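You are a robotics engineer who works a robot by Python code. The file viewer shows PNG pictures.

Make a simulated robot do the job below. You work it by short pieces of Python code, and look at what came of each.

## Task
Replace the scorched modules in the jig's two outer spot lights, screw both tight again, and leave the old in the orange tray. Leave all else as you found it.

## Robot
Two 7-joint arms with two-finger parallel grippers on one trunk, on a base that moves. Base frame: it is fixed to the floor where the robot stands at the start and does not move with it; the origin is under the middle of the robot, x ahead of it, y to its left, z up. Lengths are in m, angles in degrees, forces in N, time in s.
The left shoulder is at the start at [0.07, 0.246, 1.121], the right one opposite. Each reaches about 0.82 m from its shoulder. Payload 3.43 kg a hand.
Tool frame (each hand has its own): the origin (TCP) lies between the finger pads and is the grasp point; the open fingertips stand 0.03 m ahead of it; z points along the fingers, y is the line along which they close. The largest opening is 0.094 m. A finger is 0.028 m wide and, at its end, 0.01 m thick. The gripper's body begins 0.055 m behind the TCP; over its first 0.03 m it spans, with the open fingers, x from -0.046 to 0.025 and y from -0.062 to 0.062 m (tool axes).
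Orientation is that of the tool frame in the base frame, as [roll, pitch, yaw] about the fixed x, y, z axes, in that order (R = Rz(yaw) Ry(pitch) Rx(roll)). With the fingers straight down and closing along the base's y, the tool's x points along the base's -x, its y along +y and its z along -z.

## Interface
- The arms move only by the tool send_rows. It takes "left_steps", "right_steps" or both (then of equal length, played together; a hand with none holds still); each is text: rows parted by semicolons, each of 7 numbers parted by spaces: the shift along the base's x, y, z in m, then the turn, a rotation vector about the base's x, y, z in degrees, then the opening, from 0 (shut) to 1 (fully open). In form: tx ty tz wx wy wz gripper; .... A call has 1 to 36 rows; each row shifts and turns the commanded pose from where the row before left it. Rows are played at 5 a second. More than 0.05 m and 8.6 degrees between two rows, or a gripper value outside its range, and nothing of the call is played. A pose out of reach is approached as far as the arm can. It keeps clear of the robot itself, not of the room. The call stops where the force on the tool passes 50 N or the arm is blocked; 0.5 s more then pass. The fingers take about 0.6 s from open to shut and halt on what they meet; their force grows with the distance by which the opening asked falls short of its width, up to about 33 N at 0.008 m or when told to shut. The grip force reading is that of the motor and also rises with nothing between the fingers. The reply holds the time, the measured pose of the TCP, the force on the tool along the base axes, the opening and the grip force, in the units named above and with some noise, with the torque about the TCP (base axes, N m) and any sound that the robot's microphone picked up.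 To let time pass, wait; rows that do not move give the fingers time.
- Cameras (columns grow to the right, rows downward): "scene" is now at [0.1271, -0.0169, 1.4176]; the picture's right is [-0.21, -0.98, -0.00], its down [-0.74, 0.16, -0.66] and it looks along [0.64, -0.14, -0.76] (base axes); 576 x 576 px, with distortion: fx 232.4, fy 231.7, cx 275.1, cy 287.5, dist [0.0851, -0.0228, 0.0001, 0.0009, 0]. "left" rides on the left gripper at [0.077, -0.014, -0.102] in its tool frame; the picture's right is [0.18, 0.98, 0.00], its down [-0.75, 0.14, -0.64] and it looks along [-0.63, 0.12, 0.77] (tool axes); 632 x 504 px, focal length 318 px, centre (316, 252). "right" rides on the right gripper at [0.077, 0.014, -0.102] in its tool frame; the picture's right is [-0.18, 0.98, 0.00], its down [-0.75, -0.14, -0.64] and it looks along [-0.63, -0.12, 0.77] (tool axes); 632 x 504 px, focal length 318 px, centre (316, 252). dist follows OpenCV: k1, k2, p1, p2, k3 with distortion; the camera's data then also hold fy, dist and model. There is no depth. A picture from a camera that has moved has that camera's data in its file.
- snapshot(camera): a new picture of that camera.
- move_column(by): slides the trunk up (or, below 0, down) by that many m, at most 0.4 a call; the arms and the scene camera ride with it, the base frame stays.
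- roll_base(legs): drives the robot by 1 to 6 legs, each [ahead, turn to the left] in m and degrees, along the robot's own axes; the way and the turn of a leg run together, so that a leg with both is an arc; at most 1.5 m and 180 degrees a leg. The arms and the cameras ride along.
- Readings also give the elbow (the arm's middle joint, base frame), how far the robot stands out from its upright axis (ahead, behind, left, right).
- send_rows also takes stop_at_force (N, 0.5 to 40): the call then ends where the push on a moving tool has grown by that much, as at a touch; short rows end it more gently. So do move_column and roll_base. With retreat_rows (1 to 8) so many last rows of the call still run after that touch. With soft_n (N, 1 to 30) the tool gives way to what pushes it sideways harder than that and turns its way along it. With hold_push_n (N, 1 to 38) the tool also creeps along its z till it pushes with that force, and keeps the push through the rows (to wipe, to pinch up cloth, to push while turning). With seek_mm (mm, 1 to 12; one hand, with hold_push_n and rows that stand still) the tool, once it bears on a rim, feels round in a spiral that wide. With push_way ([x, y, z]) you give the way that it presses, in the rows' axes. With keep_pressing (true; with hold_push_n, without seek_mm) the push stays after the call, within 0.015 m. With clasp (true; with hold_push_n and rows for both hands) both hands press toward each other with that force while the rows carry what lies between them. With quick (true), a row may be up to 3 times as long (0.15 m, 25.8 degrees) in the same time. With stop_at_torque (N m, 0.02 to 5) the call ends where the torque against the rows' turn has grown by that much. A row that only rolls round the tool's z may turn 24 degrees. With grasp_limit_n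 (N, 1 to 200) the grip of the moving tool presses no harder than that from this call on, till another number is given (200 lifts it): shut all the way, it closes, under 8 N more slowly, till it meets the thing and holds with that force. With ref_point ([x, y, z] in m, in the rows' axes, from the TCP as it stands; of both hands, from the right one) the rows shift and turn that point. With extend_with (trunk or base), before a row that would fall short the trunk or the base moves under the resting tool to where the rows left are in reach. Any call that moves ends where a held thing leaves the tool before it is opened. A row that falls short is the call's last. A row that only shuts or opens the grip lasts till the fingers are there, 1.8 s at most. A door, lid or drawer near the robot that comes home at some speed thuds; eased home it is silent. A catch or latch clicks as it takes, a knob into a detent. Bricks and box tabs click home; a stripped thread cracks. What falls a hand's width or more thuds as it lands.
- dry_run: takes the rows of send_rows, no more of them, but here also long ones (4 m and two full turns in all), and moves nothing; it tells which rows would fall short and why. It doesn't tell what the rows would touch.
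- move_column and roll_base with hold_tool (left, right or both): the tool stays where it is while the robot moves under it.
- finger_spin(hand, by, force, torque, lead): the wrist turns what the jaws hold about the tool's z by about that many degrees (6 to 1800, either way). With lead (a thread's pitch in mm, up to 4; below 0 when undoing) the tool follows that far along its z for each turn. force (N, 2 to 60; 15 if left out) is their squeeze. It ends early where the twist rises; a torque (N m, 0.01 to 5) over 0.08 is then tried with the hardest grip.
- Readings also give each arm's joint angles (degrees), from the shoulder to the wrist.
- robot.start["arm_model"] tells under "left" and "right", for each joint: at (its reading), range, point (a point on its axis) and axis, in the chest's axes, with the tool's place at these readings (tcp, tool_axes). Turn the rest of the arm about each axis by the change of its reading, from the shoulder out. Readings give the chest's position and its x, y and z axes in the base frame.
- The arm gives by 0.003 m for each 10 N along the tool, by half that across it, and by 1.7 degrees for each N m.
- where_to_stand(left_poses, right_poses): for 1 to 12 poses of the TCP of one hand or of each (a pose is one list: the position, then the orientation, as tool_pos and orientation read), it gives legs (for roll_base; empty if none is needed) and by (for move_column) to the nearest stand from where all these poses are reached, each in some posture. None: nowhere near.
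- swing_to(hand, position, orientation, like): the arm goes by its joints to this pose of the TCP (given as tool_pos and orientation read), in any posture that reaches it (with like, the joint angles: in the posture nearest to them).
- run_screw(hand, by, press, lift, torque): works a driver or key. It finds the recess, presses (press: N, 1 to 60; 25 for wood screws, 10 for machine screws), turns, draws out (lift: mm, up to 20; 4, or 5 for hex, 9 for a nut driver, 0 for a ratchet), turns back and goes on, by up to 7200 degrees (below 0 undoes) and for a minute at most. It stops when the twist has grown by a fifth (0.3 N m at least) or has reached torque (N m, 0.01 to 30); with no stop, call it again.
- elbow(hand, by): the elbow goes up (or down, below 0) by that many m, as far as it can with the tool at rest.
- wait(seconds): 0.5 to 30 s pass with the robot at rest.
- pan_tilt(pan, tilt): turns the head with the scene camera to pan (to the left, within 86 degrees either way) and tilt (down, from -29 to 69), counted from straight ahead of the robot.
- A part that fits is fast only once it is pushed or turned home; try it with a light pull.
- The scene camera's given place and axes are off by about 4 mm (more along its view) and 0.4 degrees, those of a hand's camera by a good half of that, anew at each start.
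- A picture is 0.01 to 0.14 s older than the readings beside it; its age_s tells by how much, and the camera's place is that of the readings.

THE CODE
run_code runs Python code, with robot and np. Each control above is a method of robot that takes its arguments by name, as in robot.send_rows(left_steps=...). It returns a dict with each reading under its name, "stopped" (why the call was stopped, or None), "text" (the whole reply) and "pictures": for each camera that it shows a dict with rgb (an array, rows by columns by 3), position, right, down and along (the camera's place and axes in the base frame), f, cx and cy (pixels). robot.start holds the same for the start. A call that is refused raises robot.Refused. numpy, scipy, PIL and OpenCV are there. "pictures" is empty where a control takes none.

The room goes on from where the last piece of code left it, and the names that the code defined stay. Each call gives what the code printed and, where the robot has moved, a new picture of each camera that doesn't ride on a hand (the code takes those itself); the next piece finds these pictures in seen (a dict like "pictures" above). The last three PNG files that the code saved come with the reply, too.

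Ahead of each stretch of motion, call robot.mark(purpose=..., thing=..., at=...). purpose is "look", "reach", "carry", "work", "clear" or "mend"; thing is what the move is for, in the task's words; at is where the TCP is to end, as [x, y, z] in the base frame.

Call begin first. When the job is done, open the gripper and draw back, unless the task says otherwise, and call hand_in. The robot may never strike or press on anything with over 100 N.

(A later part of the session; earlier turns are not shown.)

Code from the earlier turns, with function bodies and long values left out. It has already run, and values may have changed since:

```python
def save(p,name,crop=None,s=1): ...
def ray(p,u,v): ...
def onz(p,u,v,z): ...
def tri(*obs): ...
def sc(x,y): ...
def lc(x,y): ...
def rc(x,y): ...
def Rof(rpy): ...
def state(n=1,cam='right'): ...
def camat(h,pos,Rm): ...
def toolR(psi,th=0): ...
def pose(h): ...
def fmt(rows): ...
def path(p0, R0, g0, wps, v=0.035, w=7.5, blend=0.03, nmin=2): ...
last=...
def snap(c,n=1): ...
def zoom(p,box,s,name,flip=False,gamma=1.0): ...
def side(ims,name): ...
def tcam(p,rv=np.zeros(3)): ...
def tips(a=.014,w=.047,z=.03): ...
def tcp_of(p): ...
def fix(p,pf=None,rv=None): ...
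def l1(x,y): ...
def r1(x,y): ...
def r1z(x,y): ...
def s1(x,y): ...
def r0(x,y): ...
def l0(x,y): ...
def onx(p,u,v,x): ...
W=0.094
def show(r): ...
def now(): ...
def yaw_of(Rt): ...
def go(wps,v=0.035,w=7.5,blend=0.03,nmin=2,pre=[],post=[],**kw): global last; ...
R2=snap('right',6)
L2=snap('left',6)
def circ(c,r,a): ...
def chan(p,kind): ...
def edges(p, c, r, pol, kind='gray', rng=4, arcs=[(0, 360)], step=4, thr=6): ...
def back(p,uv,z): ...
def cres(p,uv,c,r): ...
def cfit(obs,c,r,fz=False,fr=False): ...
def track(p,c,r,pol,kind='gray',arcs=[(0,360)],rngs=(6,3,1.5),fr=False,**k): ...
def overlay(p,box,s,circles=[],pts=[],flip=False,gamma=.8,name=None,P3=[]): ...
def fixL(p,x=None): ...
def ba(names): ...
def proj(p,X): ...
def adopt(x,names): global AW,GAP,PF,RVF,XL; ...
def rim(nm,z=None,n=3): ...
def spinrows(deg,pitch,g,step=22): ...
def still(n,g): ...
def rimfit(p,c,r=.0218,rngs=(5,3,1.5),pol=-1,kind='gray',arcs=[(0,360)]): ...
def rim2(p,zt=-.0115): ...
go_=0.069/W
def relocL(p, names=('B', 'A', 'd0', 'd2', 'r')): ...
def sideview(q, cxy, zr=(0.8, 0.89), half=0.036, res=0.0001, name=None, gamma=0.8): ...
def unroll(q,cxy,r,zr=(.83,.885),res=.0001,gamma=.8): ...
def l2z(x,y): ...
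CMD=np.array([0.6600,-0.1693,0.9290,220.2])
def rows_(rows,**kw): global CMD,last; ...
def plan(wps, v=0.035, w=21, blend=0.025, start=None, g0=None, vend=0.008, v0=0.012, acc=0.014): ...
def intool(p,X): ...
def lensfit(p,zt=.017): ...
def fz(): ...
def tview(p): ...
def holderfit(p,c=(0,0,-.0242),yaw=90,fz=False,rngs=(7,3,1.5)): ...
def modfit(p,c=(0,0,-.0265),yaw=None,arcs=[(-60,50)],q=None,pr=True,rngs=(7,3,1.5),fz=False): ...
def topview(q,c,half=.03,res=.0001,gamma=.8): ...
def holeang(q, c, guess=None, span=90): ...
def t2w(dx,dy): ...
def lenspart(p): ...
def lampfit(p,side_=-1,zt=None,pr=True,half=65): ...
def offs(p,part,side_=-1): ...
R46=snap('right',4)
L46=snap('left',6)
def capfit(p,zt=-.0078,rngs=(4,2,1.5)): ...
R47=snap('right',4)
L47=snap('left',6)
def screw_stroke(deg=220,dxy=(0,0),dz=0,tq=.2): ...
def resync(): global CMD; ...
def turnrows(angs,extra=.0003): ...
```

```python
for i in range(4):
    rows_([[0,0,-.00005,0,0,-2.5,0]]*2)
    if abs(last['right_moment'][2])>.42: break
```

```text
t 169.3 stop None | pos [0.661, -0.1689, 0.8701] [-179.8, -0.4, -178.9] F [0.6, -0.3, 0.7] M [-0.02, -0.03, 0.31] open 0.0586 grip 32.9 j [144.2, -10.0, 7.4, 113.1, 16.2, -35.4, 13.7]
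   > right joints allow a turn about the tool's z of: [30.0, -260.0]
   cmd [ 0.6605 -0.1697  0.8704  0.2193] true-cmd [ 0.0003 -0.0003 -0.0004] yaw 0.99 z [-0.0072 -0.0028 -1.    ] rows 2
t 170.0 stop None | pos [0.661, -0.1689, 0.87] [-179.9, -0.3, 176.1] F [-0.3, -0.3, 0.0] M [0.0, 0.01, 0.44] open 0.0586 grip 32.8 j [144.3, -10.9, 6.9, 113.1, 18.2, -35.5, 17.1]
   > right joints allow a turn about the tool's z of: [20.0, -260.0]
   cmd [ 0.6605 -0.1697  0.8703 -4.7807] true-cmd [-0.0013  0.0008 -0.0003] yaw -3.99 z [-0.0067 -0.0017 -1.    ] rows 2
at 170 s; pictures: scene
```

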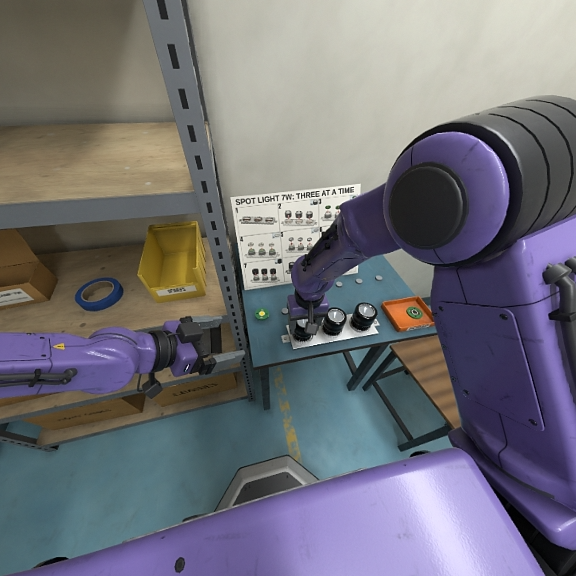

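```python
rows_([[0,0,0,0,0,-2,0]])
robot.mark(purpose='clear',thing='cap of the left spot light',at=CMD[:3].tolist())
rows_(still(1,.072/W))
R48=snap('right',4); rim2(R48,-.0097)
AR=np.array([.6600,-.3497])
rw=plan([[*CMD[:2],.935,None,.074/W],[*AR,.935],[*AR,.918]],v0=.01,vend=.008,blend=.015)
for r in rw[3:7]: r[3]+=.05/4; r[4]+=-.33/4
robot.mark(purpose='reach',thing='cap of the right spot light',at=[*AR,.872])
rows_(rw)
R49=snap('right',4); t,Rt=tcp_of(R49); x,m,k,uv=rimfit(R49,[.6602,-.349,.8806],rngs=(8,3,1.5)); print('right rim - tcp',x[:3]-t,m,k)
L49=snap('left',8)
side([zoom(R49,(220,60,632,320),2.2,None),zoom(L2,(235,50,315,165),4,None,True,.6),zoom(L49,(235,50,315,165),4,None,True,.6)],'r.png')
```

```text
t 170.5 stop None | pos [0.6611, -0.1689, 0.8701] [-179.9, -0.3, 175.6] F [-0.4, -0.9, 0.4] M [-0.02, -0.03, 1.13] open 0.0586 grip 32.6 j [144.3, -11.0, 6.9, 113.1, 18.4, -35.5, 17.5]
   > right joints allow a turn about the tool's z of: [20.0, -260.0]
   cmd [ 0.6605 -0.1697  0.8703 -6.7807] true-cmd [-0.0011  0.0007  0.0018] yaw -4.38 z [-0.0082 -0.002  -1.    ] rows 1
t 171.0 stop None | pos [0.6614, -0.1687, 0.87] [-179.9, -0.2, 173.5] F [0.3, -0.6, 0.0] M [-0.01, 0.0, -0.02] open 0.0725 grip 0.1 j [144.3, -11.3, 6.7, 113.1, 19.2, -35.5, 18.9]
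   > right_mean force: [0.19, -0.36, 0.18]
   > right joints allow a turn about the tool's z of: [20.0, -260.0]
   cmd [ 0.6605 -0.1697  0.8703 -6.7807] true-cmd [-0.0006  0.0015  0.0005] yaw -6.48 z [-0.006  -0.0011 -1.    ] rows 1
   rim in tool [ 0.0002 -0.0001 -0.0097] 0.102 90 | minus middle [ 0.0006  0.0898 -0.0009] 0.099 63
t 173.6 stop None | pos [0.6596, -0.3516, 0.9181] [179.7, 0.1, 173.4] F [-0.4, 0.0, -0.6] M [-0.05, 0.01, -0.02] open 0.0725 grip 0.0 j [151.2, 8.5, -12.9, 113.1, 9.7, -42.9, 3.4]
   > right joints allow a turn about the tool's z of: [140.0, -240.0]
   cmd [ 0.66   -0.3497  0.918  -6.7807] true-cmd [-0.0014  0.0019  0.0007] yaw -6.58 z [ 0.0021  0.0031 -1.    ] rows 10
right rim - tcp [-0.     -0.0007 -0.0379] 0.106 90
at 174 s; pictures: scene, r.png
```

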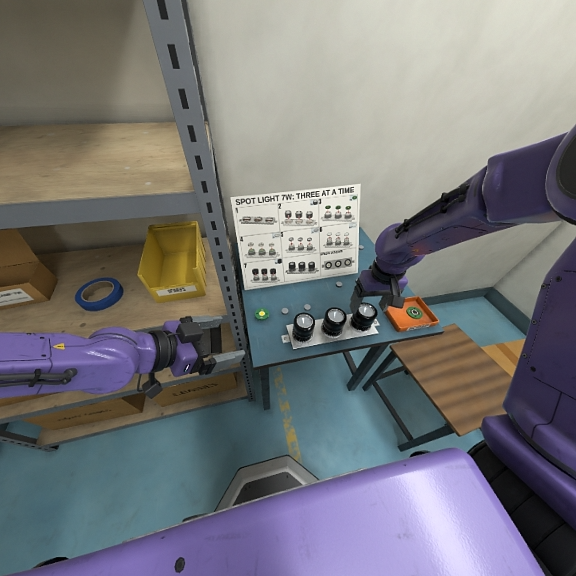

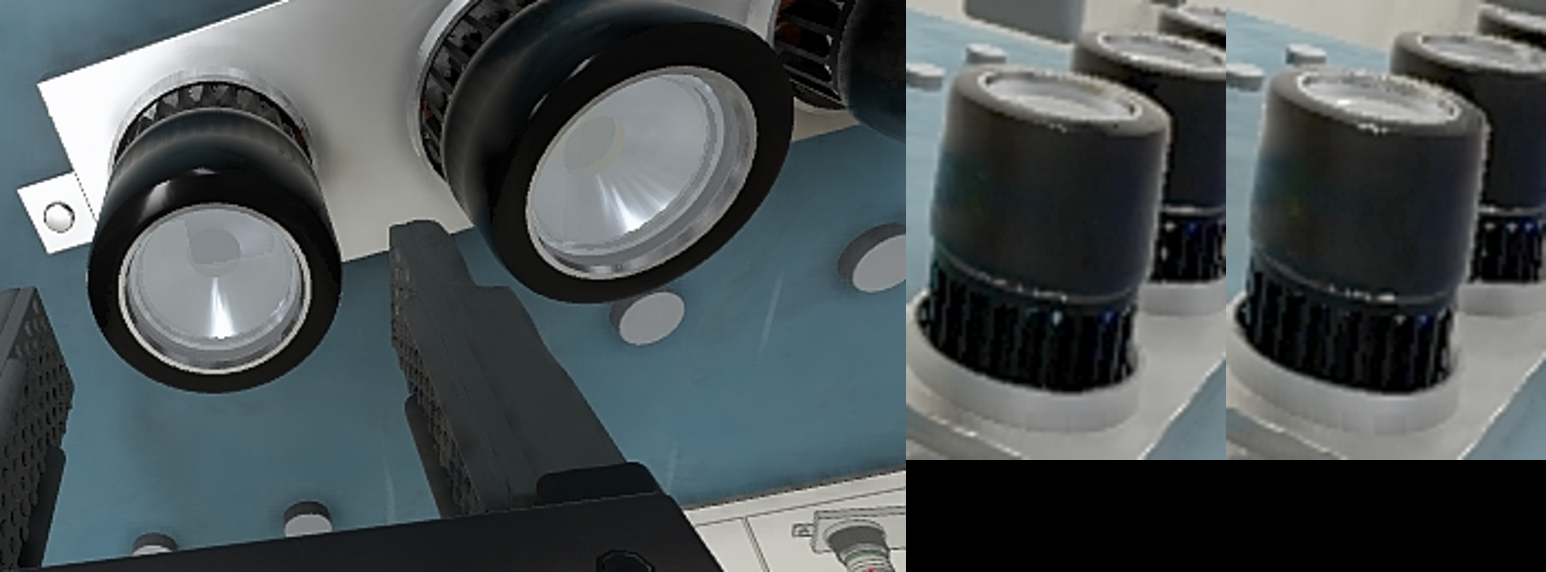

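```python
AR=np.array([.6600,-.3503])
rows_(plan([[*AR,.8712,None,.072/W]],vend=.005)+still(1,.072/W))
R50=snap('right',4); x,y=rim2(R50,-.0095); d=intool(R50,x)
if np.abs(d[:2]).max()<.0015:
    c=t2w(-d[0],d[1]-.0002)*.7
    robot.mark(purpose='work',thing='cap of the right spot light',at=[*AR,.876])
    pre=[[*c,0,0,0,0,.072/W]] if np.hypot(*c)>.0004 else []
    rows_(pre+still(2,0)+[[0,0,-.0005,0,0,2,0],[0,0,0,0,0,5,0]]+spinrows(215,.0015,0)+still(2,0))
```

```text
t 174.8 stop None | pos [0.6589, -0.3511, 0.8709] [179.8, 0.1, 173.4] F [0.3, 0.0, -0.4] M [-0.03, 0.0, -0.01] open 0.0725 grip 0.0 j [143.8, 9.9, -12.0, 112.0, 7.9, -35.5, 1.2]
   > right joints allow a turn about the tool's z of: [180.0, -230.0]
   cmd [ 0.66   -0.3503  0.8712 -6.7807] true-cmd [-0.0005  0.0022  0.0007] yaw -6.58 z [ 0.0003  0.0023 -1.    ] rows 5
   rim in tool [ 0.0001  0.0001 -0.009 ] 0.097 90 | minus middle [-0.0002 -0.0898  0.0004] 0.102 66
t 178.6 stop None | pos [0.6588, -0.352, 0.8723] [180.0, 0.1, 35.3] F [-0.2, 0.3, 0.0] M [0.02, 0.02, -0.04] open 0.058 grip 33.2 j [141.7, 56.5, 16.8, 111.9, -54.2, -67.8, -163.7]
   > right_mean force: [-0.63, 0.58, 1.06]
   > right joints allow a turn about the tool's z of: [360.0, -10.0]
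   cmd [  0.66    -0.3503   0.8716 215.2193] true-cmd [-0.0005  0.0001  0.0014] yaw -144.83 z [ 0.0009 -0.0017 -1.    ] rows 17
at 179 s; pictures: scene
```

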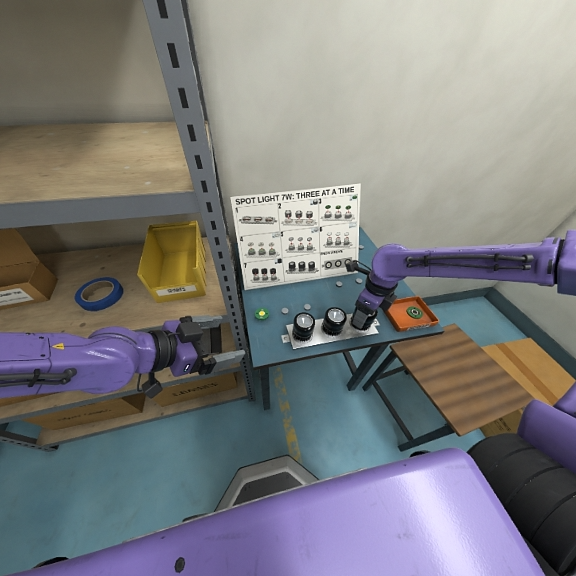

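```python
robot.mark(purpose='work',thing='cap of the right spot light',at=[*AR,.877])
for i,end in enumerate((210,210,150)):
    rw=still(1,go_)+spinrows(-115-CMD[3],0,go_,step=23)+still(1,go_)+still(2,0)
    rw2=spinrows(end+115,.0015,0,step=23)+([[0,0,.0018,0,0,0,0]]+still(4,0) if i==2 else [])
    t=robot.dry_run(right_steps=fmt(rw+rw2[:36-len(rw)]))['text']
    if not t.startswith('every'): print(t); break
    if len(rw+rw2)<=36: rows_(rw+rw2)
    else: rows_(rw); rows_(rw2)
    if last['stopped'] or np.linalg.norm(last['right_ft_force'])>8: break
R51=snap('right',4); L51=snap('left',6)
side([zoom(R51,(220,90,420,320),3.5,None),zoom(L49,(205,95,260,185),8,None,True,.6),zoom(L51,(205,95,260,185),8,None,True,.6)],'r.png')
```

```text
t 187.0 stop None | pos [0.6593, -0.3509, 0.8725] [179.9, -0.1, 30.4] F [1.4, -0.9, -1.0] M [-0.02, -0.08, -0.07] open 0.0588 grip 33.5 j [142.1, 56.3, 16.4, 112.1, -54.4, -67.4, -158.7]
   > right joints allow a turn about the tool's z of: [360.0, -20.0]
   cmd [  0.66    -0.3503   0.873  210.0001] true-cmd [0.0004 0.0008 0.0013] yaw -149.92 z [ 0.0021 -0.0021 -1.    ] rows 36
t 195.6 stop None | pos [0.6602, -0.3517, 0.8742] [179.9, 0.2, 30.3] F [-1.3, -1.3, 0.7] M [-0.04, 0.11, -0.01] open 0.0578 grip 33.0 j [142.2, 56.1, 16.4, 111.9, -53.5, -67.7, -159.1]
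   > right joints allow a turn about the tool's z of: [360.0, -20.0]
   cmd [  0.66    -0.3503   0.8743 210.0001] true-cmd [-0.0018 -0.0007 -0.0001] yaw -149.73 z [-0.0019 -0.0007 -1.    ] rows 36
t 200.6 stop None | pos [0.6601, -0.3513, 0.8744] [179.8, 0.1, 65.1] F [0.2, 0.3, 0.2] M [-0.01, -0.01, 0.03] open 0.0586 grip 32.4 j [138.6, -8.9, -22.7, 112.2, 48.4, -42.3, 82.3]
   > right_mean force: [0.04, -0.19, 0.37]
   > right joints allow a turn about the tool's z of: [80.0, -340.0]
   cmd [   0.66     -0.3503    0.8743 -115.    ] true-cmd [ 0.     -0.0001 -0.0001] yaw -114.98 z [ 0.0033 -0.0015 -1.    ] rows 20
t 204.3 stop None | pos [0.6581, -0.3509, 0.8787] [-179.9, 0.2, -29.8] F [0.7, -0.2, -0.3] M [-0.01, 0.03, -0.02] open 0.0586 grip 32.7 j [146.7, 44.6, 6.9, 112.1, -44.8, -56.7, -108.0]
   > right_mean force: [-0.29, 0.1, -0.37]
   > right joints allow a turn about the tool's z of: [340.0, -80.0]
   cmd [  0.66    -0.3503   0.8772 150.    ] true-cmd [-0.0002  0.0011  0.0021] yaw 150.07 z [-0.0009  0.0009 -1.    ] rows 18
at 204 s; pictures: scene, r.png
```

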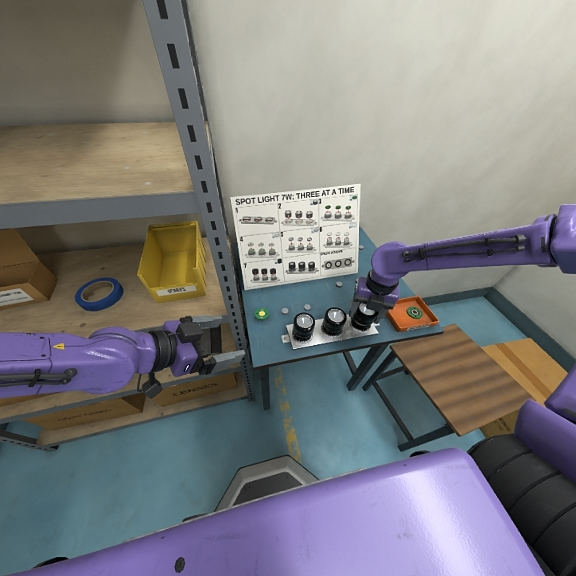

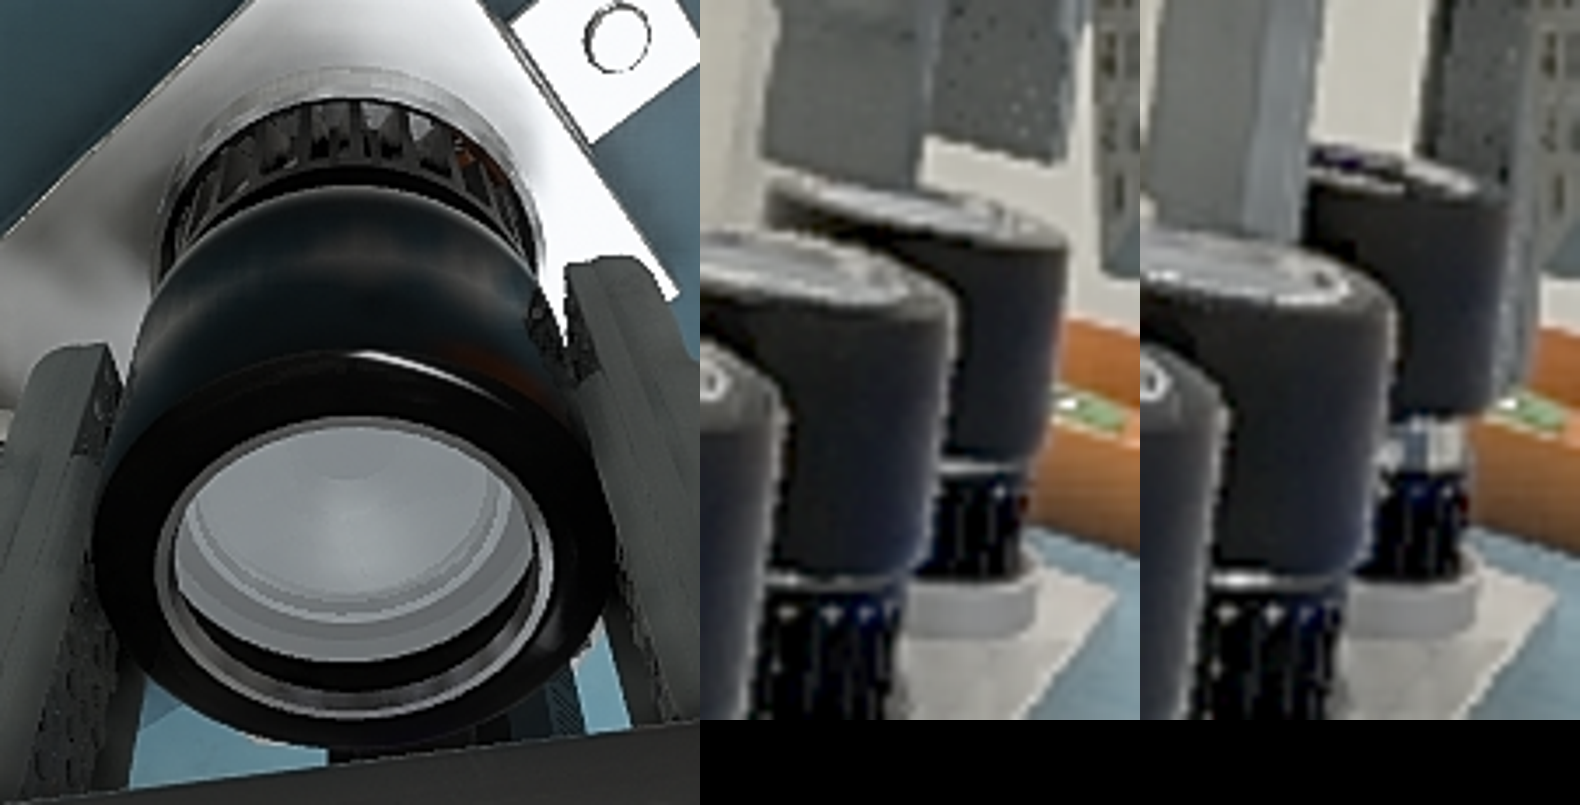

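```python
d=capfit(R51,-.0095)
PC=np.array([.765,-.430])
robot.mark(purpose='carry',thing='cap of the right spot light',at=[*PC,.83])
up=[[0,0,dd,0,0,0,0] for dd in (.003,.006,.008,.009,.009,.009)]
st=CMD+[0,0,.044,0]
rw=up+plan([[*AR,.93,148],[.745,-.41,.93,40],[*PC,.895,0.2],[*PC,.8300]],start=st,vend=.004,blend=.02)+still(2,0)
t=robot.dry_run(right_steps=fmt(rw))['text'];print(t,len(rw))
if t.startswith('every'):
    rows_(rw)
    robot.mark(purpose='clear',thing='cap of the right spot light',at=[*PC,.83])
    rows_(still(1,.059/W)+still(1,.070/W))
    R52=snap('right',4); dcap=capfit(R52,-.009); CMD_cappark=CMD.copy()
    robot.mark(purpose='reach',thing='reflector and lens of the right spot light',at=[*AR,.894])
    rows_(plan([[*PC,.93,None,.07/W],[*AR,.935,None,.058/W],[*AR,.915,None,.056/W]],blend=.025)+still(1,.056/W))
    R53=snap('right',6); x=lensfit(R53,.0385); offs(R53,[0,0,-.03],1)
    zoom(R53,(200,70,440,280),5,'r.png')
```

```text
cap rim in tool [-0.0002  0.0004 -0.0094] 0.111 90
every row is in reach 30
t 210.4 stop None | pos [0.7651, -0.4306, 0.8316] [-180.0, 0.1, -179.7] F [-0.7, 0.1, -0.7] M [0.01, 0.01, 0.02] open 0.0586 grip 33.0 j [121.8, 19.0, -9.5, 75.7, 11.3, -51.4, -6.3]
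   > right_mean force: [0.16, 0.09, -0.74]
   > right joints allow a turn about the tool's z of: [200.0, -200.0]
   cmd [ 0.765  -0.43    0.83    0.1999] true-cmd [-0.0014  0.0012  0.0023] yaw 0.30 z [ 0.0004 -0.0001 -1.    ] rows 30
t 211.0 stop None | pos [0.7645, -0.4305, 0.832] [-180.0, 0.1, -179.7] F [-0.3, -0.8, 0.4] M [0.01, 0.02, -0.01] open 0.0726 grip 0.0 j [121.9, 19.0, -9.5, 75.9, 11.2, -51.3, -6.4]
   > right_mean force: [-0.13, 0.42, -0.28]
   > right joints allow a turn about the tool's z of: [200.0, -200.0]
   cmd [ 0.765  -0.43    0.83    0.1999] true-cmd [-0.0008  0.001   0.0022] yaw 0.30 z [-0.0001  0.0004 -1.    ] rows 2
   cap rim in tool [-0.0015 -0.0004 -0.0081] 0.109 90
t 213.4 stop None | pos [0.6597, -0.3504, 0.9179] [-180.0, -0.2, -179.6] F [-0.3, -0.3, -0.4] M [-0.01, 0.0, -0.02] open 0.0563 grip 0.1 j [150.8, 8.9, -12.6, 112.8, 8.7, -43.0, -2.6]
   > right joints allow a turn about the tool's z of: [150.0, -230.0]
   cmd [ 0.66   -0.3503  0.915   0.1999] true-cmd [-0.0009  0.0007  0.0016] yaw 0.34 z [-0.0027  0.0008 -1.    ] rows 10
   lens in tool [0.0001 0.0003 0.0385] r 0.0228 0.093 34 | by r [-0.0002  0.0003  0.039 ]
   middle-tcp [ 0.0004  0.0896 -0.037 ] dz -0.0010 0.105 90 lamp-tcp [ 0.0004 -0.0008 -0.0784] [ 0.0001 -0.0007 -0.0774] 0.184 33
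   move by [-0.0001 -0.0006]  boss top below tcp 0.0692
at 213 s; pictures: scene, r.png
```

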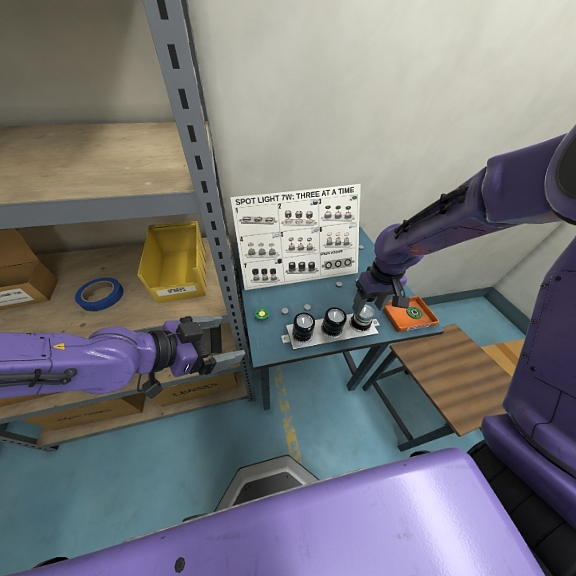

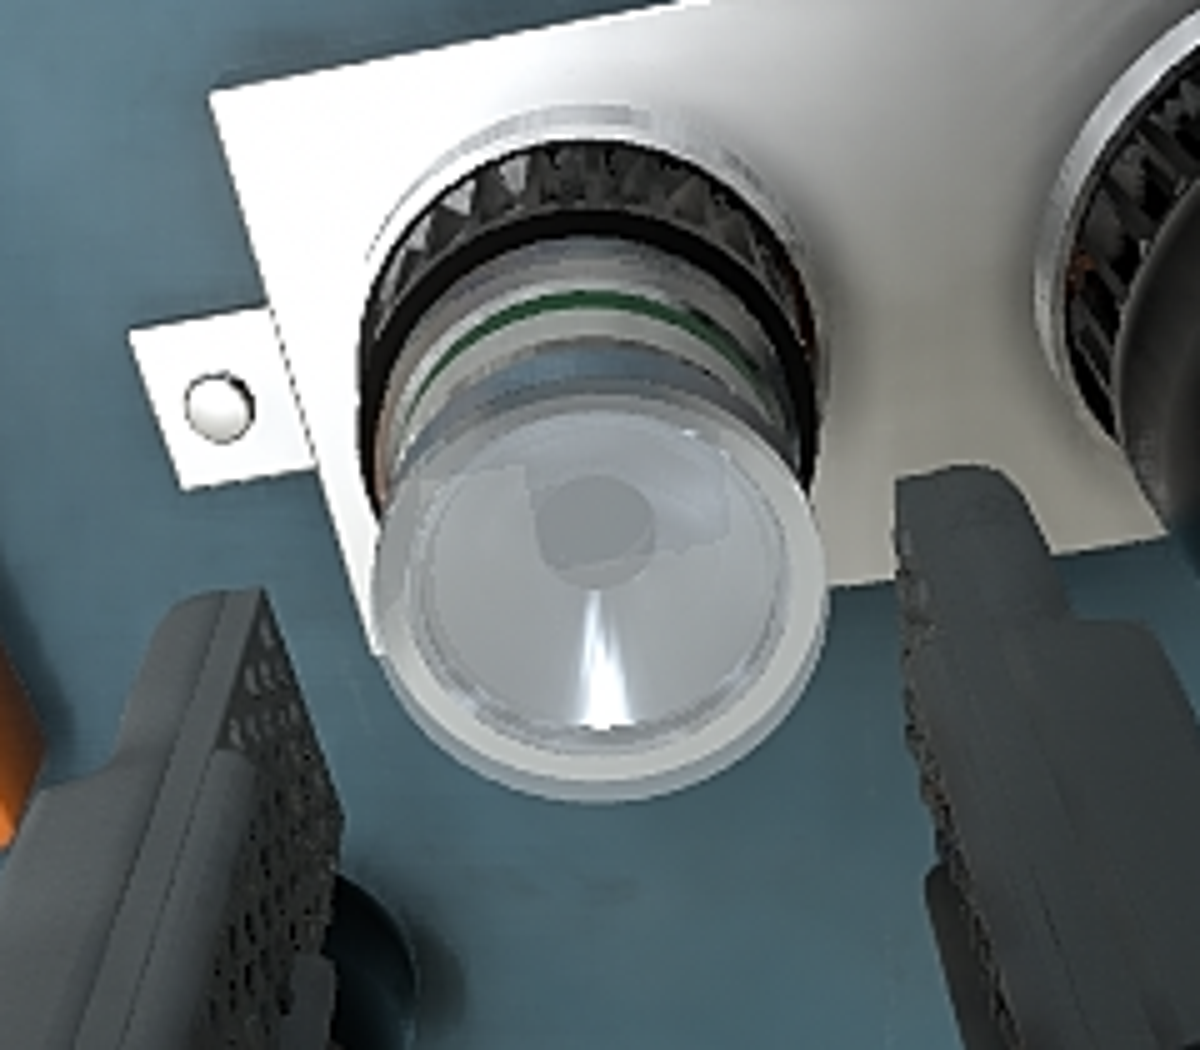

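```python
AR=np.array([.6599,-.3503])
rows_(plan([[*AR,.8920,None,.055/W]],vend=.005)+still(1,.055/W))
R54=snap('right',4); pt=lenspart(R54); e,h=offs(R54,pt,1)
if np.abs(pt[:2]).max()<.0015 and abs(h-.046)<.0013:
    rows_(still(1,0),grasp_limit_n=14)
    R55=snap('right',4); e0,h0=offs(R55,lenspart(R55),1)
    PR=np.array([.765,-.347])
    robot.mark(purpose='carry',thing='reflector and lens of the right spot light',at=[*PR,.8365])
    up=[[0,0,dd,0,0,0,0] for dd in (.003,.006,.008)]
    zt=CMD[2]-(h0-.046)-.0552
    rows_(up+plan([[*AR,.928],[*PR,.922],[*PR,zt]],start=CMD+[0,0,.017,0],vend=.003,acc=.011,blend=.02)+still(3,0))
    R56=snap('right',4); lensfit(R56)
    zoom(R56,(200,70,440,280),4,'r.png')
```

```text
t 214.4 stop None | pos [0.6606, -0.3502, 0.894] [-180.0, -0.3, -179.6] F [-0.5, 0.1, -0.6] M [0.03, 0.0, 0.01] open 0.0563 grip 0.1 j [147.2, 9.6, -12.2, 112.3, 7.7, -39.3, -3.7]
   > right joints allow a turn about the tool's z of: [170.0, -230.0]
   cmd [ 0.6599 -0.3503  0.892   0.1999] true-cmd [0.0009 0.0006 0.0024] yaw 0.35 z [-0.0054  0.0008 -1.    ] rows 4
   lens in tool [-0.0005  0.0005  0.017 ] r 0.0231 0.091 34 | by r [0.0001 0.0006 0.0161]
   middle-tcp [-0.0002  0.09   -0.0136] dz 0.0001 0.1 90 lamp-tcp [-0.0003 -0.0004 -0.055 ] [-0.0003 -0.0004 -0.0552] 0.112 33
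   move by [-0.0011 -0.0007]  boss top below tcp 0.0458
t 215.3 stop None | pos [0.6608, -0.3503, 0.8937] [-180.0, -0.3, -179.6] F [-0.4, -1.4, 0.2] M [0.02, -0.02, 0.03] open 0.0458 grip 12.5 j [147.1, 9.6, -12.1, 112.2, 7.7, -39.3, -3.7]
   > right_mean force: [-0.07, -0.02, 0.28]
   > right joints allow a turn about the tool's z of: [170.0, -230.0]
   cmd [ 0.6599 -0.3503  0.892   0.1999] true-cmd [0.0011 0.0006 0.0022] yaw 0.36 z [-0.0054  0.0009 -1.    ] rows 1
   lens in tool [-0.0004 -0.0001  0.017 ] r 0.0233 0.088 34 | by r [0.001  0.0001 0.015 ]
   middle-tcp [-0.0003  0.09   -0.0135] dz 0.0001 0.104 90 lamp-tcp [-0.0005 -0.0003 -0.0549] [-0.0004 -0.0003 -0.055 ] 0.198 33
   move by [-0.0011 -0.0001]  boss top below tcp 0.0457
t 218.4 stop None | pos [0.7651, -0.348, 0.8382] [-180.0, -0.1, -179.6] F [-0.9, 1.2, 0.4] M [0.01, -0.04, 0.0] open 0.0458 grip 13.3 j [125.0, 9.9, -6.4, 83.4, 11.8, -47.7, 0.8]
   > right_mean force: [0.03, -0.25, -0.4]
   > right joints allow a turn about the tool's z of: [200.0, -220.0]
   cmd [ 0.765  -0.347   0.8371  0.1999] true-cmd [-0.0004  0.0001  0.0008] yaw 0.33 z [-0.0007 -0.0002 -1.    ] rows 15
   lens in tool [-0.0005 -0.0001  0.017 ] r 0.0233 0.088 34 | by r [0.0008 0.0001 0.0151]
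at 218 s; pictures: scene, r.png
```

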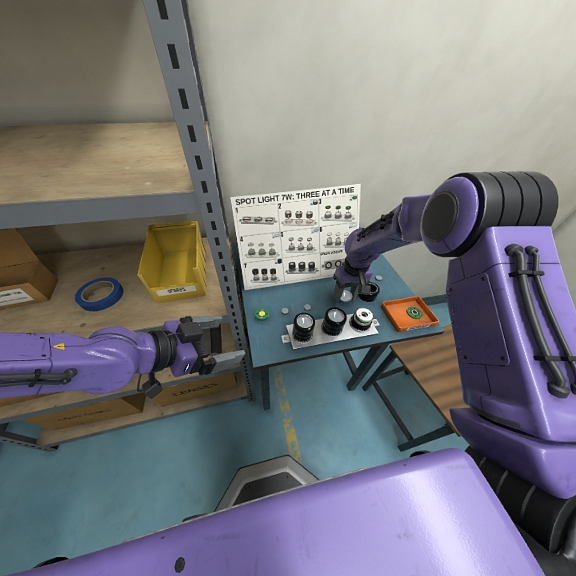

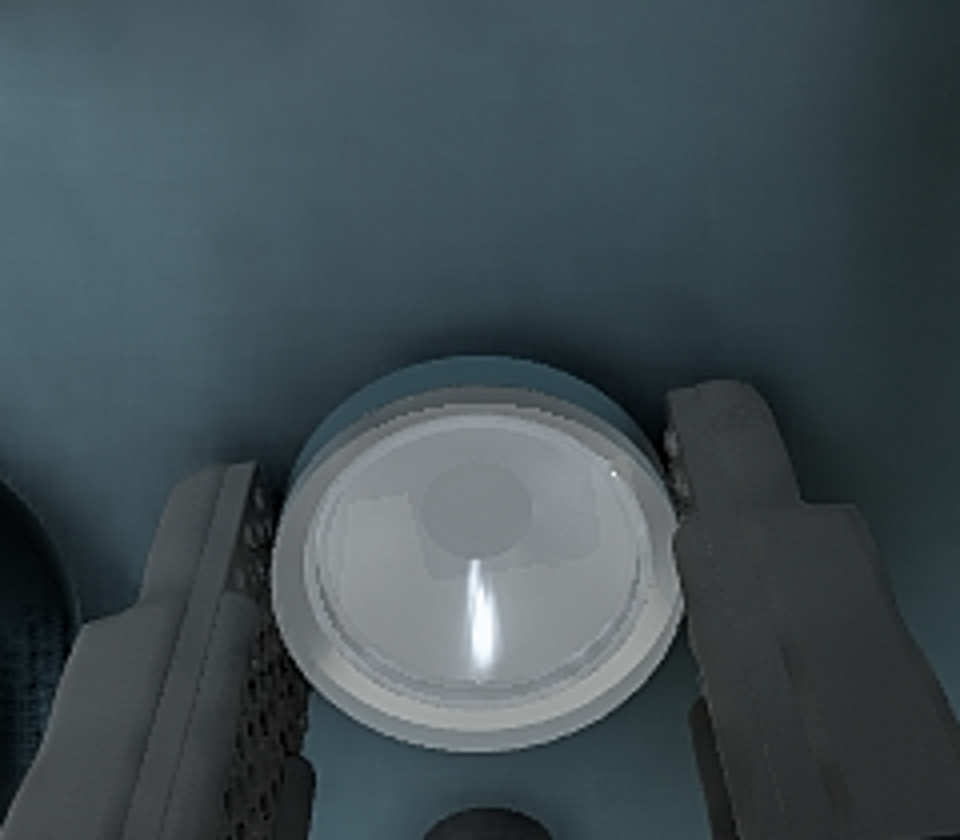

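```python
rows_([[0,0,-.0009,0,0,0,0]]+still(2,0))
if fz()<.1 and last['right_ft_force'][2]<.8: rows_([[0,0,-.0008,0,0,0,0]]+still(2,0))
CMD_reflpark=CMD.copy()
robot.mark(purpose='clear',thing='reflector and lens of the right spot light',at=CMD[:3].tolist())
rows_(still(1,.049/W)+still(1,.056/W))
R57=snap('right',4); lensfit(R57)
AR=np.array([.6595,-.3504])
robot.mark(purpose='reach',thing='holder of the right spot light',at=[*AR,.8833])
rows_(plan([[*PR,.922],[*AR,.922],[*AR,.8833,None,.054/W]],v0=.008,vend=.005,blend=.022)+still(1,.054/W))
R58=snap('right',6); x,xi,hs=holderfit(R58); offs(R58,xi,1)
side([zoom(R57,(220,90,420,280),4,None),zoom(R58,(240,90,400,260),4.5,None)],'r.png')
```

```text
t 219.1 stop None | pos [0.765, -0.348, 0.8382] [-180.0, -0.1, -179.6] F [0.5, 0.1, -0.1] M [-0.02, 0.02, 0.02] open 0.0458 grip 12.9 j [125.0, 9.9, -6.4, 83.4, 11.8, -47.7, 0.7]
   > right_mean force: [0.71, -0.04, -0.41]
   > right joints allow a turn about the tool's z of: [200.0, -220.0]
   cmd [ 0.765  -0.347   0.8362  0.1999] true-cmd [-0.0005  0.0001  0.0017] yaw 0.33 z [-0.0006 -0.0002 -1.    ] rows 3
t 219.8 stop None | pos [0.765, -0.348, 0.8382] [-179.9, -0.1, -179.6] F [-0.3, -0.6, 2.6] M [0.01, 0.04, 0.01] open 0.0458 grip 12.7 j [124.9, 9.9, -6.4, 83.3, 11.8, -47.8, 0.7]
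   > right_mean force: [-0.33, -0.4, 2.44]
   > right joints allow a turn about the tool's z of: [200.0, -220.0]
   cmd [ 0.765  -0.347   0.8354  0.1999] true-cmd [-0.0005  0.0001  0.0025] yaw 0.34 z [-0.0005 -0.0004 -1.    ] rows 3
t 220.6 stop None | pos [0.765, -0.3484, 0.8361] [-180.0, -0.1, -179.6] F [0.1, 0.0, 0.0] M [-0.04, -0.01, -0.02] open 0.056 grip 0.0 j [124.8, 9.9, -6.4, 83.3, 11.8, -47.6, 0.7]
   > right_mean force: [0.36, -0.07, 1.15]
   > right joints allow a turn about the tool's z of: [200.0, -220.0]
   cmd [ 0.765  -0.347   0.8354  0.1999] true-cmd [0.0006 0.0007 0.0005] yaw 0.28 z [-0.0015 -0.0002 -1.    ] rows 2
   lens in tool [-0.0016 -0.0004  0.017 ] r 0.0234 0.098 34 | by r [ 0.0003 -0.0001  0.0143]
t 222.9 stop None | pos [0.6584, -0.3507, 0.8847] [-180.0, -0.2, -179.5] F [0.3, -0.7, 0.1] M [0.01, -0.03, 0.0] open 0.0533 grip 0.0 j [146.0, 10.3, -11.9, 112.3, 6.7, -37.7, -3.8]
   > right joints allow a turn about the tool's z of: [180.0, -230.0]
   cmd [ 0.6595 -0.3504  0.8833  0.1999] true-cmd [-0.0008  0.0009  0.0018] yaw 0.55 z [-0.0029  0.0005 -1.    ] rows 10
   holder outer [ 0.0005  0.0003 -0.0239  0.022 ] 0.104 55 inner [ 0.0005  0.0002 -0.0239  0.0093] 0.1 holes [-0.0002  0.0157 -0.0239  0.0025] [ 0.0011 -0.0152 -0.0239  0.0025] ang 92.37 sep 0.0309
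   middle-tcp [ 0.0008  0.0905 -0.0049] dz -0.0004 0.095 90 lamp-tcp [ 0.0009  0.     -0.0463] [ 0.0008  0.     -0.0459] 0.194 33
   move by [-0. -0.]  boss top below tcp 0.0371
at 223 s; pictures: scene, r.png
```

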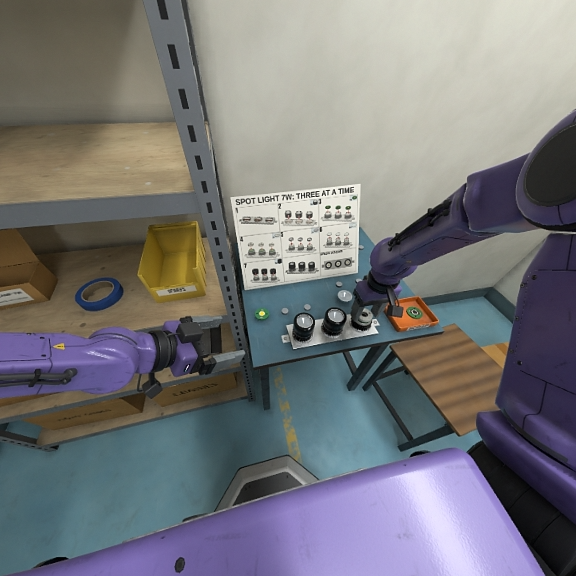

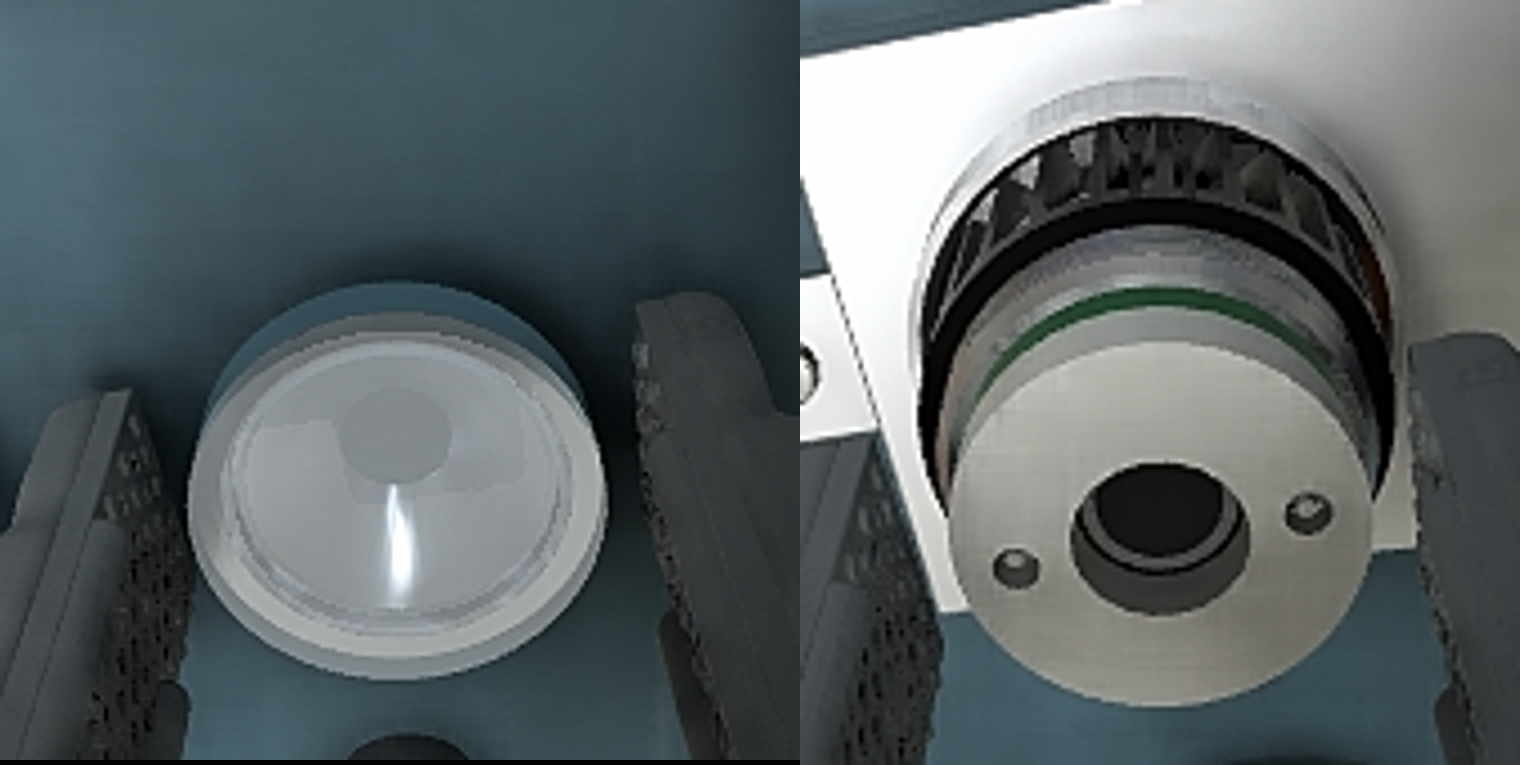

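```python
rows_(still(1,0),grasp_limit_n=14)
R59=snap('right',4); x,xi,hs=holderfit(R59); eh0,hh0=offs(R59,xi,1); zh0=xi[2]
PH=np.array([.765,-.273])
robot.mark(purpose='carry',thing='holder of the right spot light',at=[*PH,.8288])
up=[[0,0,dd,0,0,0,0] for dd in (.002,.004,.005)]
rows_(up+plan([[*AR,.925],[*PH,.92],[*PH,.8288]],start=CMD+[0,0,.011,0],v0=.009,vend=.003,acc=.012,blend=.02)+still(2,0))
CMD_holdpark=CMD.copy()
robot.mark(purpose='clear',thing='holder of the right spot light',at=CMD[:3].tolist())
rows_(still(1,.047/W)+still(1,.055/W))
R60=snap('right',4); xp,xip,hsp=holderfit(R60)
AR=np.array([.6598,-.3503])
robot.mark(purpose='reach',thing='scorched module of the right spot light',at=[*AR,.8778])
rows_(plan([[*PH,.923],[*AR,.923],[*AR,.8778,None,.054/W]],v0=.008,vend=.004,blend=.022)+still(1,.054/W))
R61=snap('right',6); x=modfit(R61); offs(R61,x,1)
side([zoom(R60,(220,90,420,280),4,None),zoom(R61,(240,90,400,260),4.5,None)],'r.png')
```

```text
t 224.1 stop None | pos [0.6585, -0.3507, 0.8842] [-180.0, -0.2, -179.5] F [0.2, -0.9, 0.4] M [0.05, -0.03, 0.0] open 0.0431 grip 11.3 j [145.9, 10.3, -11.9, 112.3, 6.7, -37.7, -3.8]
   > right_mean force: [-0.07, 0.25, -0.05]
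   > right joints allow a turn about the tool's z of: [180.0, -230.0]
   cmd [ 0.6595 -0.3504  0.8833  0.1999] true-cmd [-0.0008  0.0009  0.0014] yaw 0.55 z [-0.0039  0.0007 -1.    ] rows 1
   holder outer [ 0.0008  0.     -0.0235  0.022 ] 0.114 54 inner [ 0.0008  0.0001 -0.0235  0.0093] 0.102 holes [ 0.0002  0.0155 -0.0235  0.0025] [ 0.0014 -0.0154 -0.0235  0.0025] ang 92.33 sep 0.0309
   middle-tcp [ 0.0007  0.0905 -0.0045] dz -0.0004 0.108 90 lamp-tcp [ 0.001   0.0001 -0.0459] [ 0.0009  0.0001 -0.0455] 0.202 33
   move by [-0.0002  0.0002]  boss top below tcp 0.0367
t 227.2 stop None | pos [0.7647, -0.2731, 0.8312] [-180.0, -0.2, -179.5] F [0.8, -0.1, 1.0] M [-0.01, 0.04, -0.02] open 0.043 grip 12.9 j [124.8, 2.1, -2.4, 85.8, 13.1, -45.4, 7.2]
   > right_mean force: [0.48, -0.01, 1.31]
   > right joints allow a turn about the tool's z of: [180.0, -230.0]
   cmd [ 0.765  -0.273   0.8288  0.1999] true-cmd [-0.0003  0.0018  0.0029] yaw 0.44 z [-0.0027  0.0004 -1.    ] rows 15
t 228.2 stop None | pos [0.7636, -0.273, 0.8297] [-180.0, -0.3, -179.5] F [-0.4, -0.3, 1.3] M [-0.03, -0.01, 0.01] open 0.0547 grip 0.1 j [124.7, 2.0, -2.4, 85.9, 13.1, -45.3, 7.3]
   > right_mean force: [0.05, -0.17, 1.24]
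   > right joints allow a turn about the tool's z of: [180.0, -230.0]
   cmd [ 0.765  -0.273   0.8288  0.1999] true-cmd [-0.0016  0.0013  0.002 ] yaw 0.40 z [-0.0049 -0.0007 -1.    ] rows 2
   holder outer [ 0.001  -0.0002 -0.0227  0.022 ] 0.056 55 inner [ 0.0009 -0.0002 -0.0227  0.0093] 0.103 holes [ 0.0003  0.0152 -0.0227  0.0025] [ 0.0016 -0.0157 -0.0227  0.0024] ang 92.37 sep 0.0309
t 230.9 stop None | pos [0.6583, -0.3515, 0.878] [-180.0, -0.1, -179.5] F [-0.8, -0.1, -0.2] M [0.0, 0.0, -0.02] open 0.0547 grip 0.1 j [145.3, 10.8, -11.7, 112.3, 5.5, -36.6, -3.5]
   > right joints allow a turn about the tool's z of: [180.0, -230.0]
   cmd [ 0.6598 -0.3503  0.8778  0.1999] true-cmd [-0.0019 -0.0001  0.0014] yaw 0.44 z [-0.0011  0.0001 -1.    ] rows 11
   module [ 0.001   0.0006 -0.0264  0.0086] med 0.10 90 28
   middle-tcp [0.0012 0.0909 0.0009] dz -0.0004 0.104 90 lamp-tcp [ 0.0013  0.0005 -0.0405] [ 0.0012  0.0005 -0.04  ] 0.222 33
   move by [-0.0001  0.0001]  boss top below tcp 0.0313
at 231 s; pictures: scene, r.png
```

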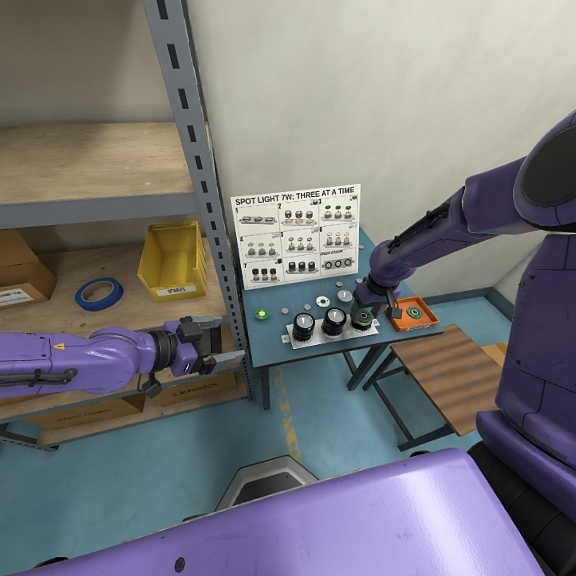

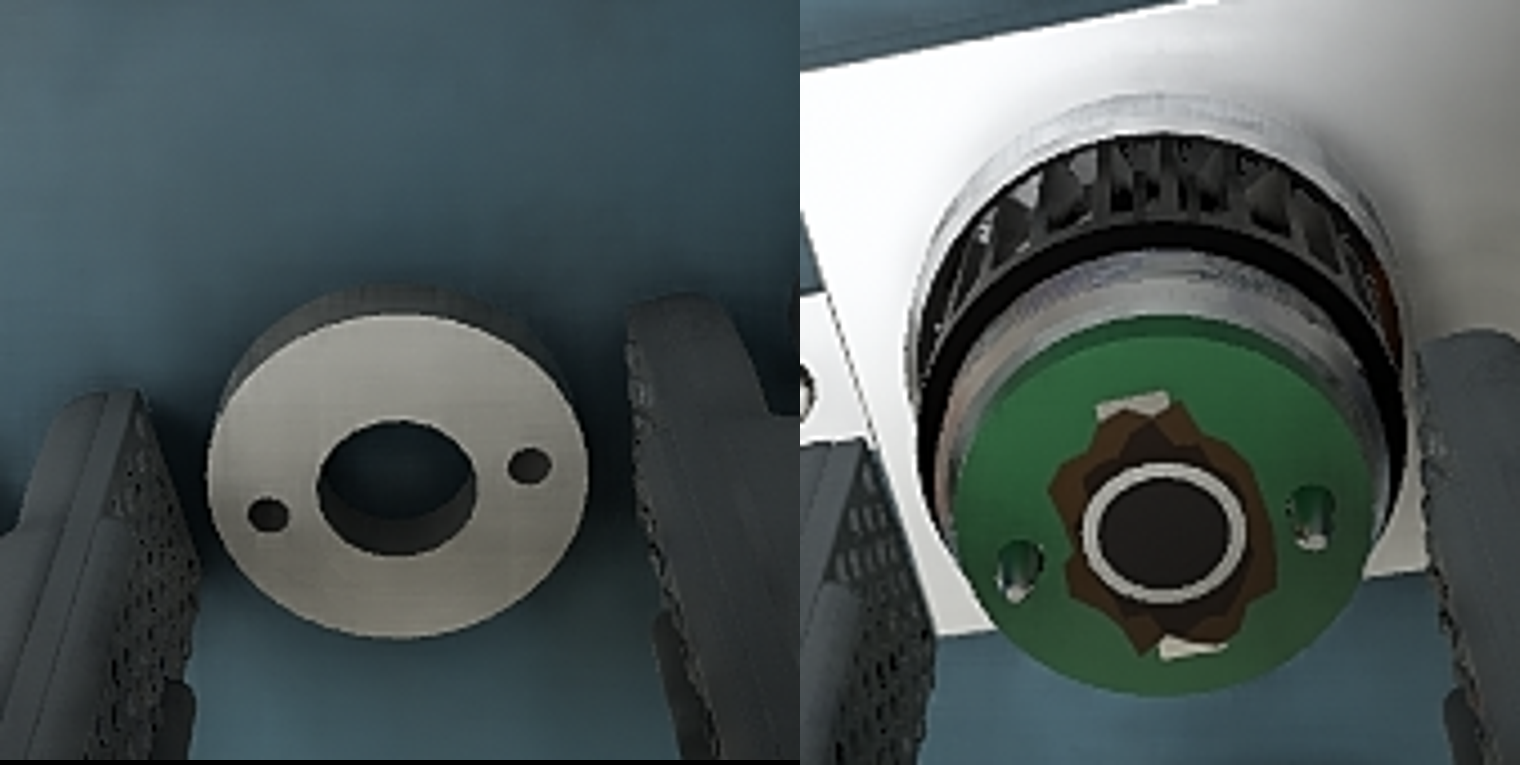

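```python
def az(p,u,v):
    o,d=ray(p,u,v); return o[:2],d[:2]/np.linalg.norm(d[:2])
def isect(a,b):
    s=np.linalg.solve(np.stack([a[1],-b[1]],1),b[0]-a[0]); return a[0]+a[1]*s[0]
print('post corner',isect(az(*l1(260,620)),az(fix(R2),1050/2,372/2)),isect(az(*l1(260,620)),az(fix(R2),1264/2,700/2)))
rows_(still(1,0),grasp_limit_n=14)
R62=snap('right',4); x=modfit(R62); em0,hm0=offs(R62,x,1)
PT=np.array([.666,-.485])
up=[[0,0,dd,0,0,0,0] for dd in (.002,.004,.005,.006)]
rw=up+plan([[*AR,.91],[*PT,.895,-72],[*PT,.8322]],start=CMD+[0,0,.017,0],v0=.009,vend=.004,blend=.012)+still(2,0)
t=robot.dry_run(right_steps=fmt(rw))['text'];print(t,len(rw))
if t.startswith('every') and .041<last['right_opening']<.0455:
    robot.mark(purpose='carry',thing='scorched module, to the orange tray',at=[*PT,.8322])
    rows_(rw)
    R63=snap('right',3); xx=modfit(R63,x[:3],fz=True); print(holeang(tview(R63),x,92,8))
    robot.mark(purpose='clear',thing='scorched module in the orange tray',at=CMD[:3].tolist())
    rows_(still(1,.052/W))
    R64=snap('right',2)
    side([zoom(R64,(120,60,560,300),3,None)],'r.png')
```

```text
post corner [ 0.7456 -0.0015] [ 0.761  -0.0135]
t 232.1 stop None | pos [0.6598, -0.3513, 0.8788] [-180.0, -0.1, -179.5] F [-0.3, -0.8, -0.2] M [0.02, -0.01, -0.01] open 0.0431 grip 13.0 j [145.3, 10.8, -11.7, 112.2, 5.6, -36.8, -3.5]
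   > right_mean force: [-0.13, -0.1, 0.05]
   > right joints allow a turn about the tool's z of: [180.0, -230.0]
   cmd [ 0.6598 -0.3503  0.8778  0.1999] true-cmd [-0.0016 -0.0001  0.0019] yaw 0.43 z [-0.001   0.0002 -1.    ] rows 1
   module [ 0.0007  0.0001 -0.0268  0.0086] med 0.10 90 28
   middle-tcp [0.0008 0.0909 0.0005] dz -0.0004 0.107 90 lamp-tcp [ 0.0009  0.0005 -0.0409] [ 0.0008  0.0006 -0.0405] 0.206 33
   move by [-0.0002  0.0007]  boss top below tcp 0.0317
every row is in reach 20
t 236.2 stop None | pos [0.6655, -0.486, 0.8353] [-179.9, -0.2, 108.1] F [-0.6, 0.1, 5.3] M [0.02, 0.01, -0.01] open 0.0431 grip 12.6 j [130.3, 16.0, -27.1, 95.0, 29.4, -41.7, 38.1]
   > right_mean force: [-0.34, -0.39, 2.98]
   > right joints allow a turn about the tool's z of: [150.0, -270.0]
   cmd [  0.666   -0.485    0.8322 -72.    ] true-cmd [-0.0009  0.0013  0.003 ] yaw -71.85 z [-0.0035  0.0025 -1.    ] rows 20
   module [ 0.0007  0.0002 -0.0268  0.0086] med 0.11 90 5
(np.float64(92.39999999999952), array([91. , 92.8]), array([0.4023, 0.3314]))
t 237.2 stop None | pos [0.6657, -0.486, 0.835] [-179.9, -0.2, 108.1] F [0.5, 1.0, 0.1] M [-0.01, 0.0, 0.0] open 0.0518 grip 0.0 j [130.4, 15.9, -27.1, 95.1, 29.4, -41.7, 38.0]
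   > right_mean force: [-0.14, -0.12, 0.36]
   > right joints allow a turn about the tool's z of: [150.0, -270.0]
   cmd [  0.666   -0.485    0.8322 -72.    ] true-cmd [-0.0007  0.0013  0.0026] yaw -71.84 z [-0.0038  0.0027 -1.    ] rows 1
at 237 s; pictures: scene, r.png
```

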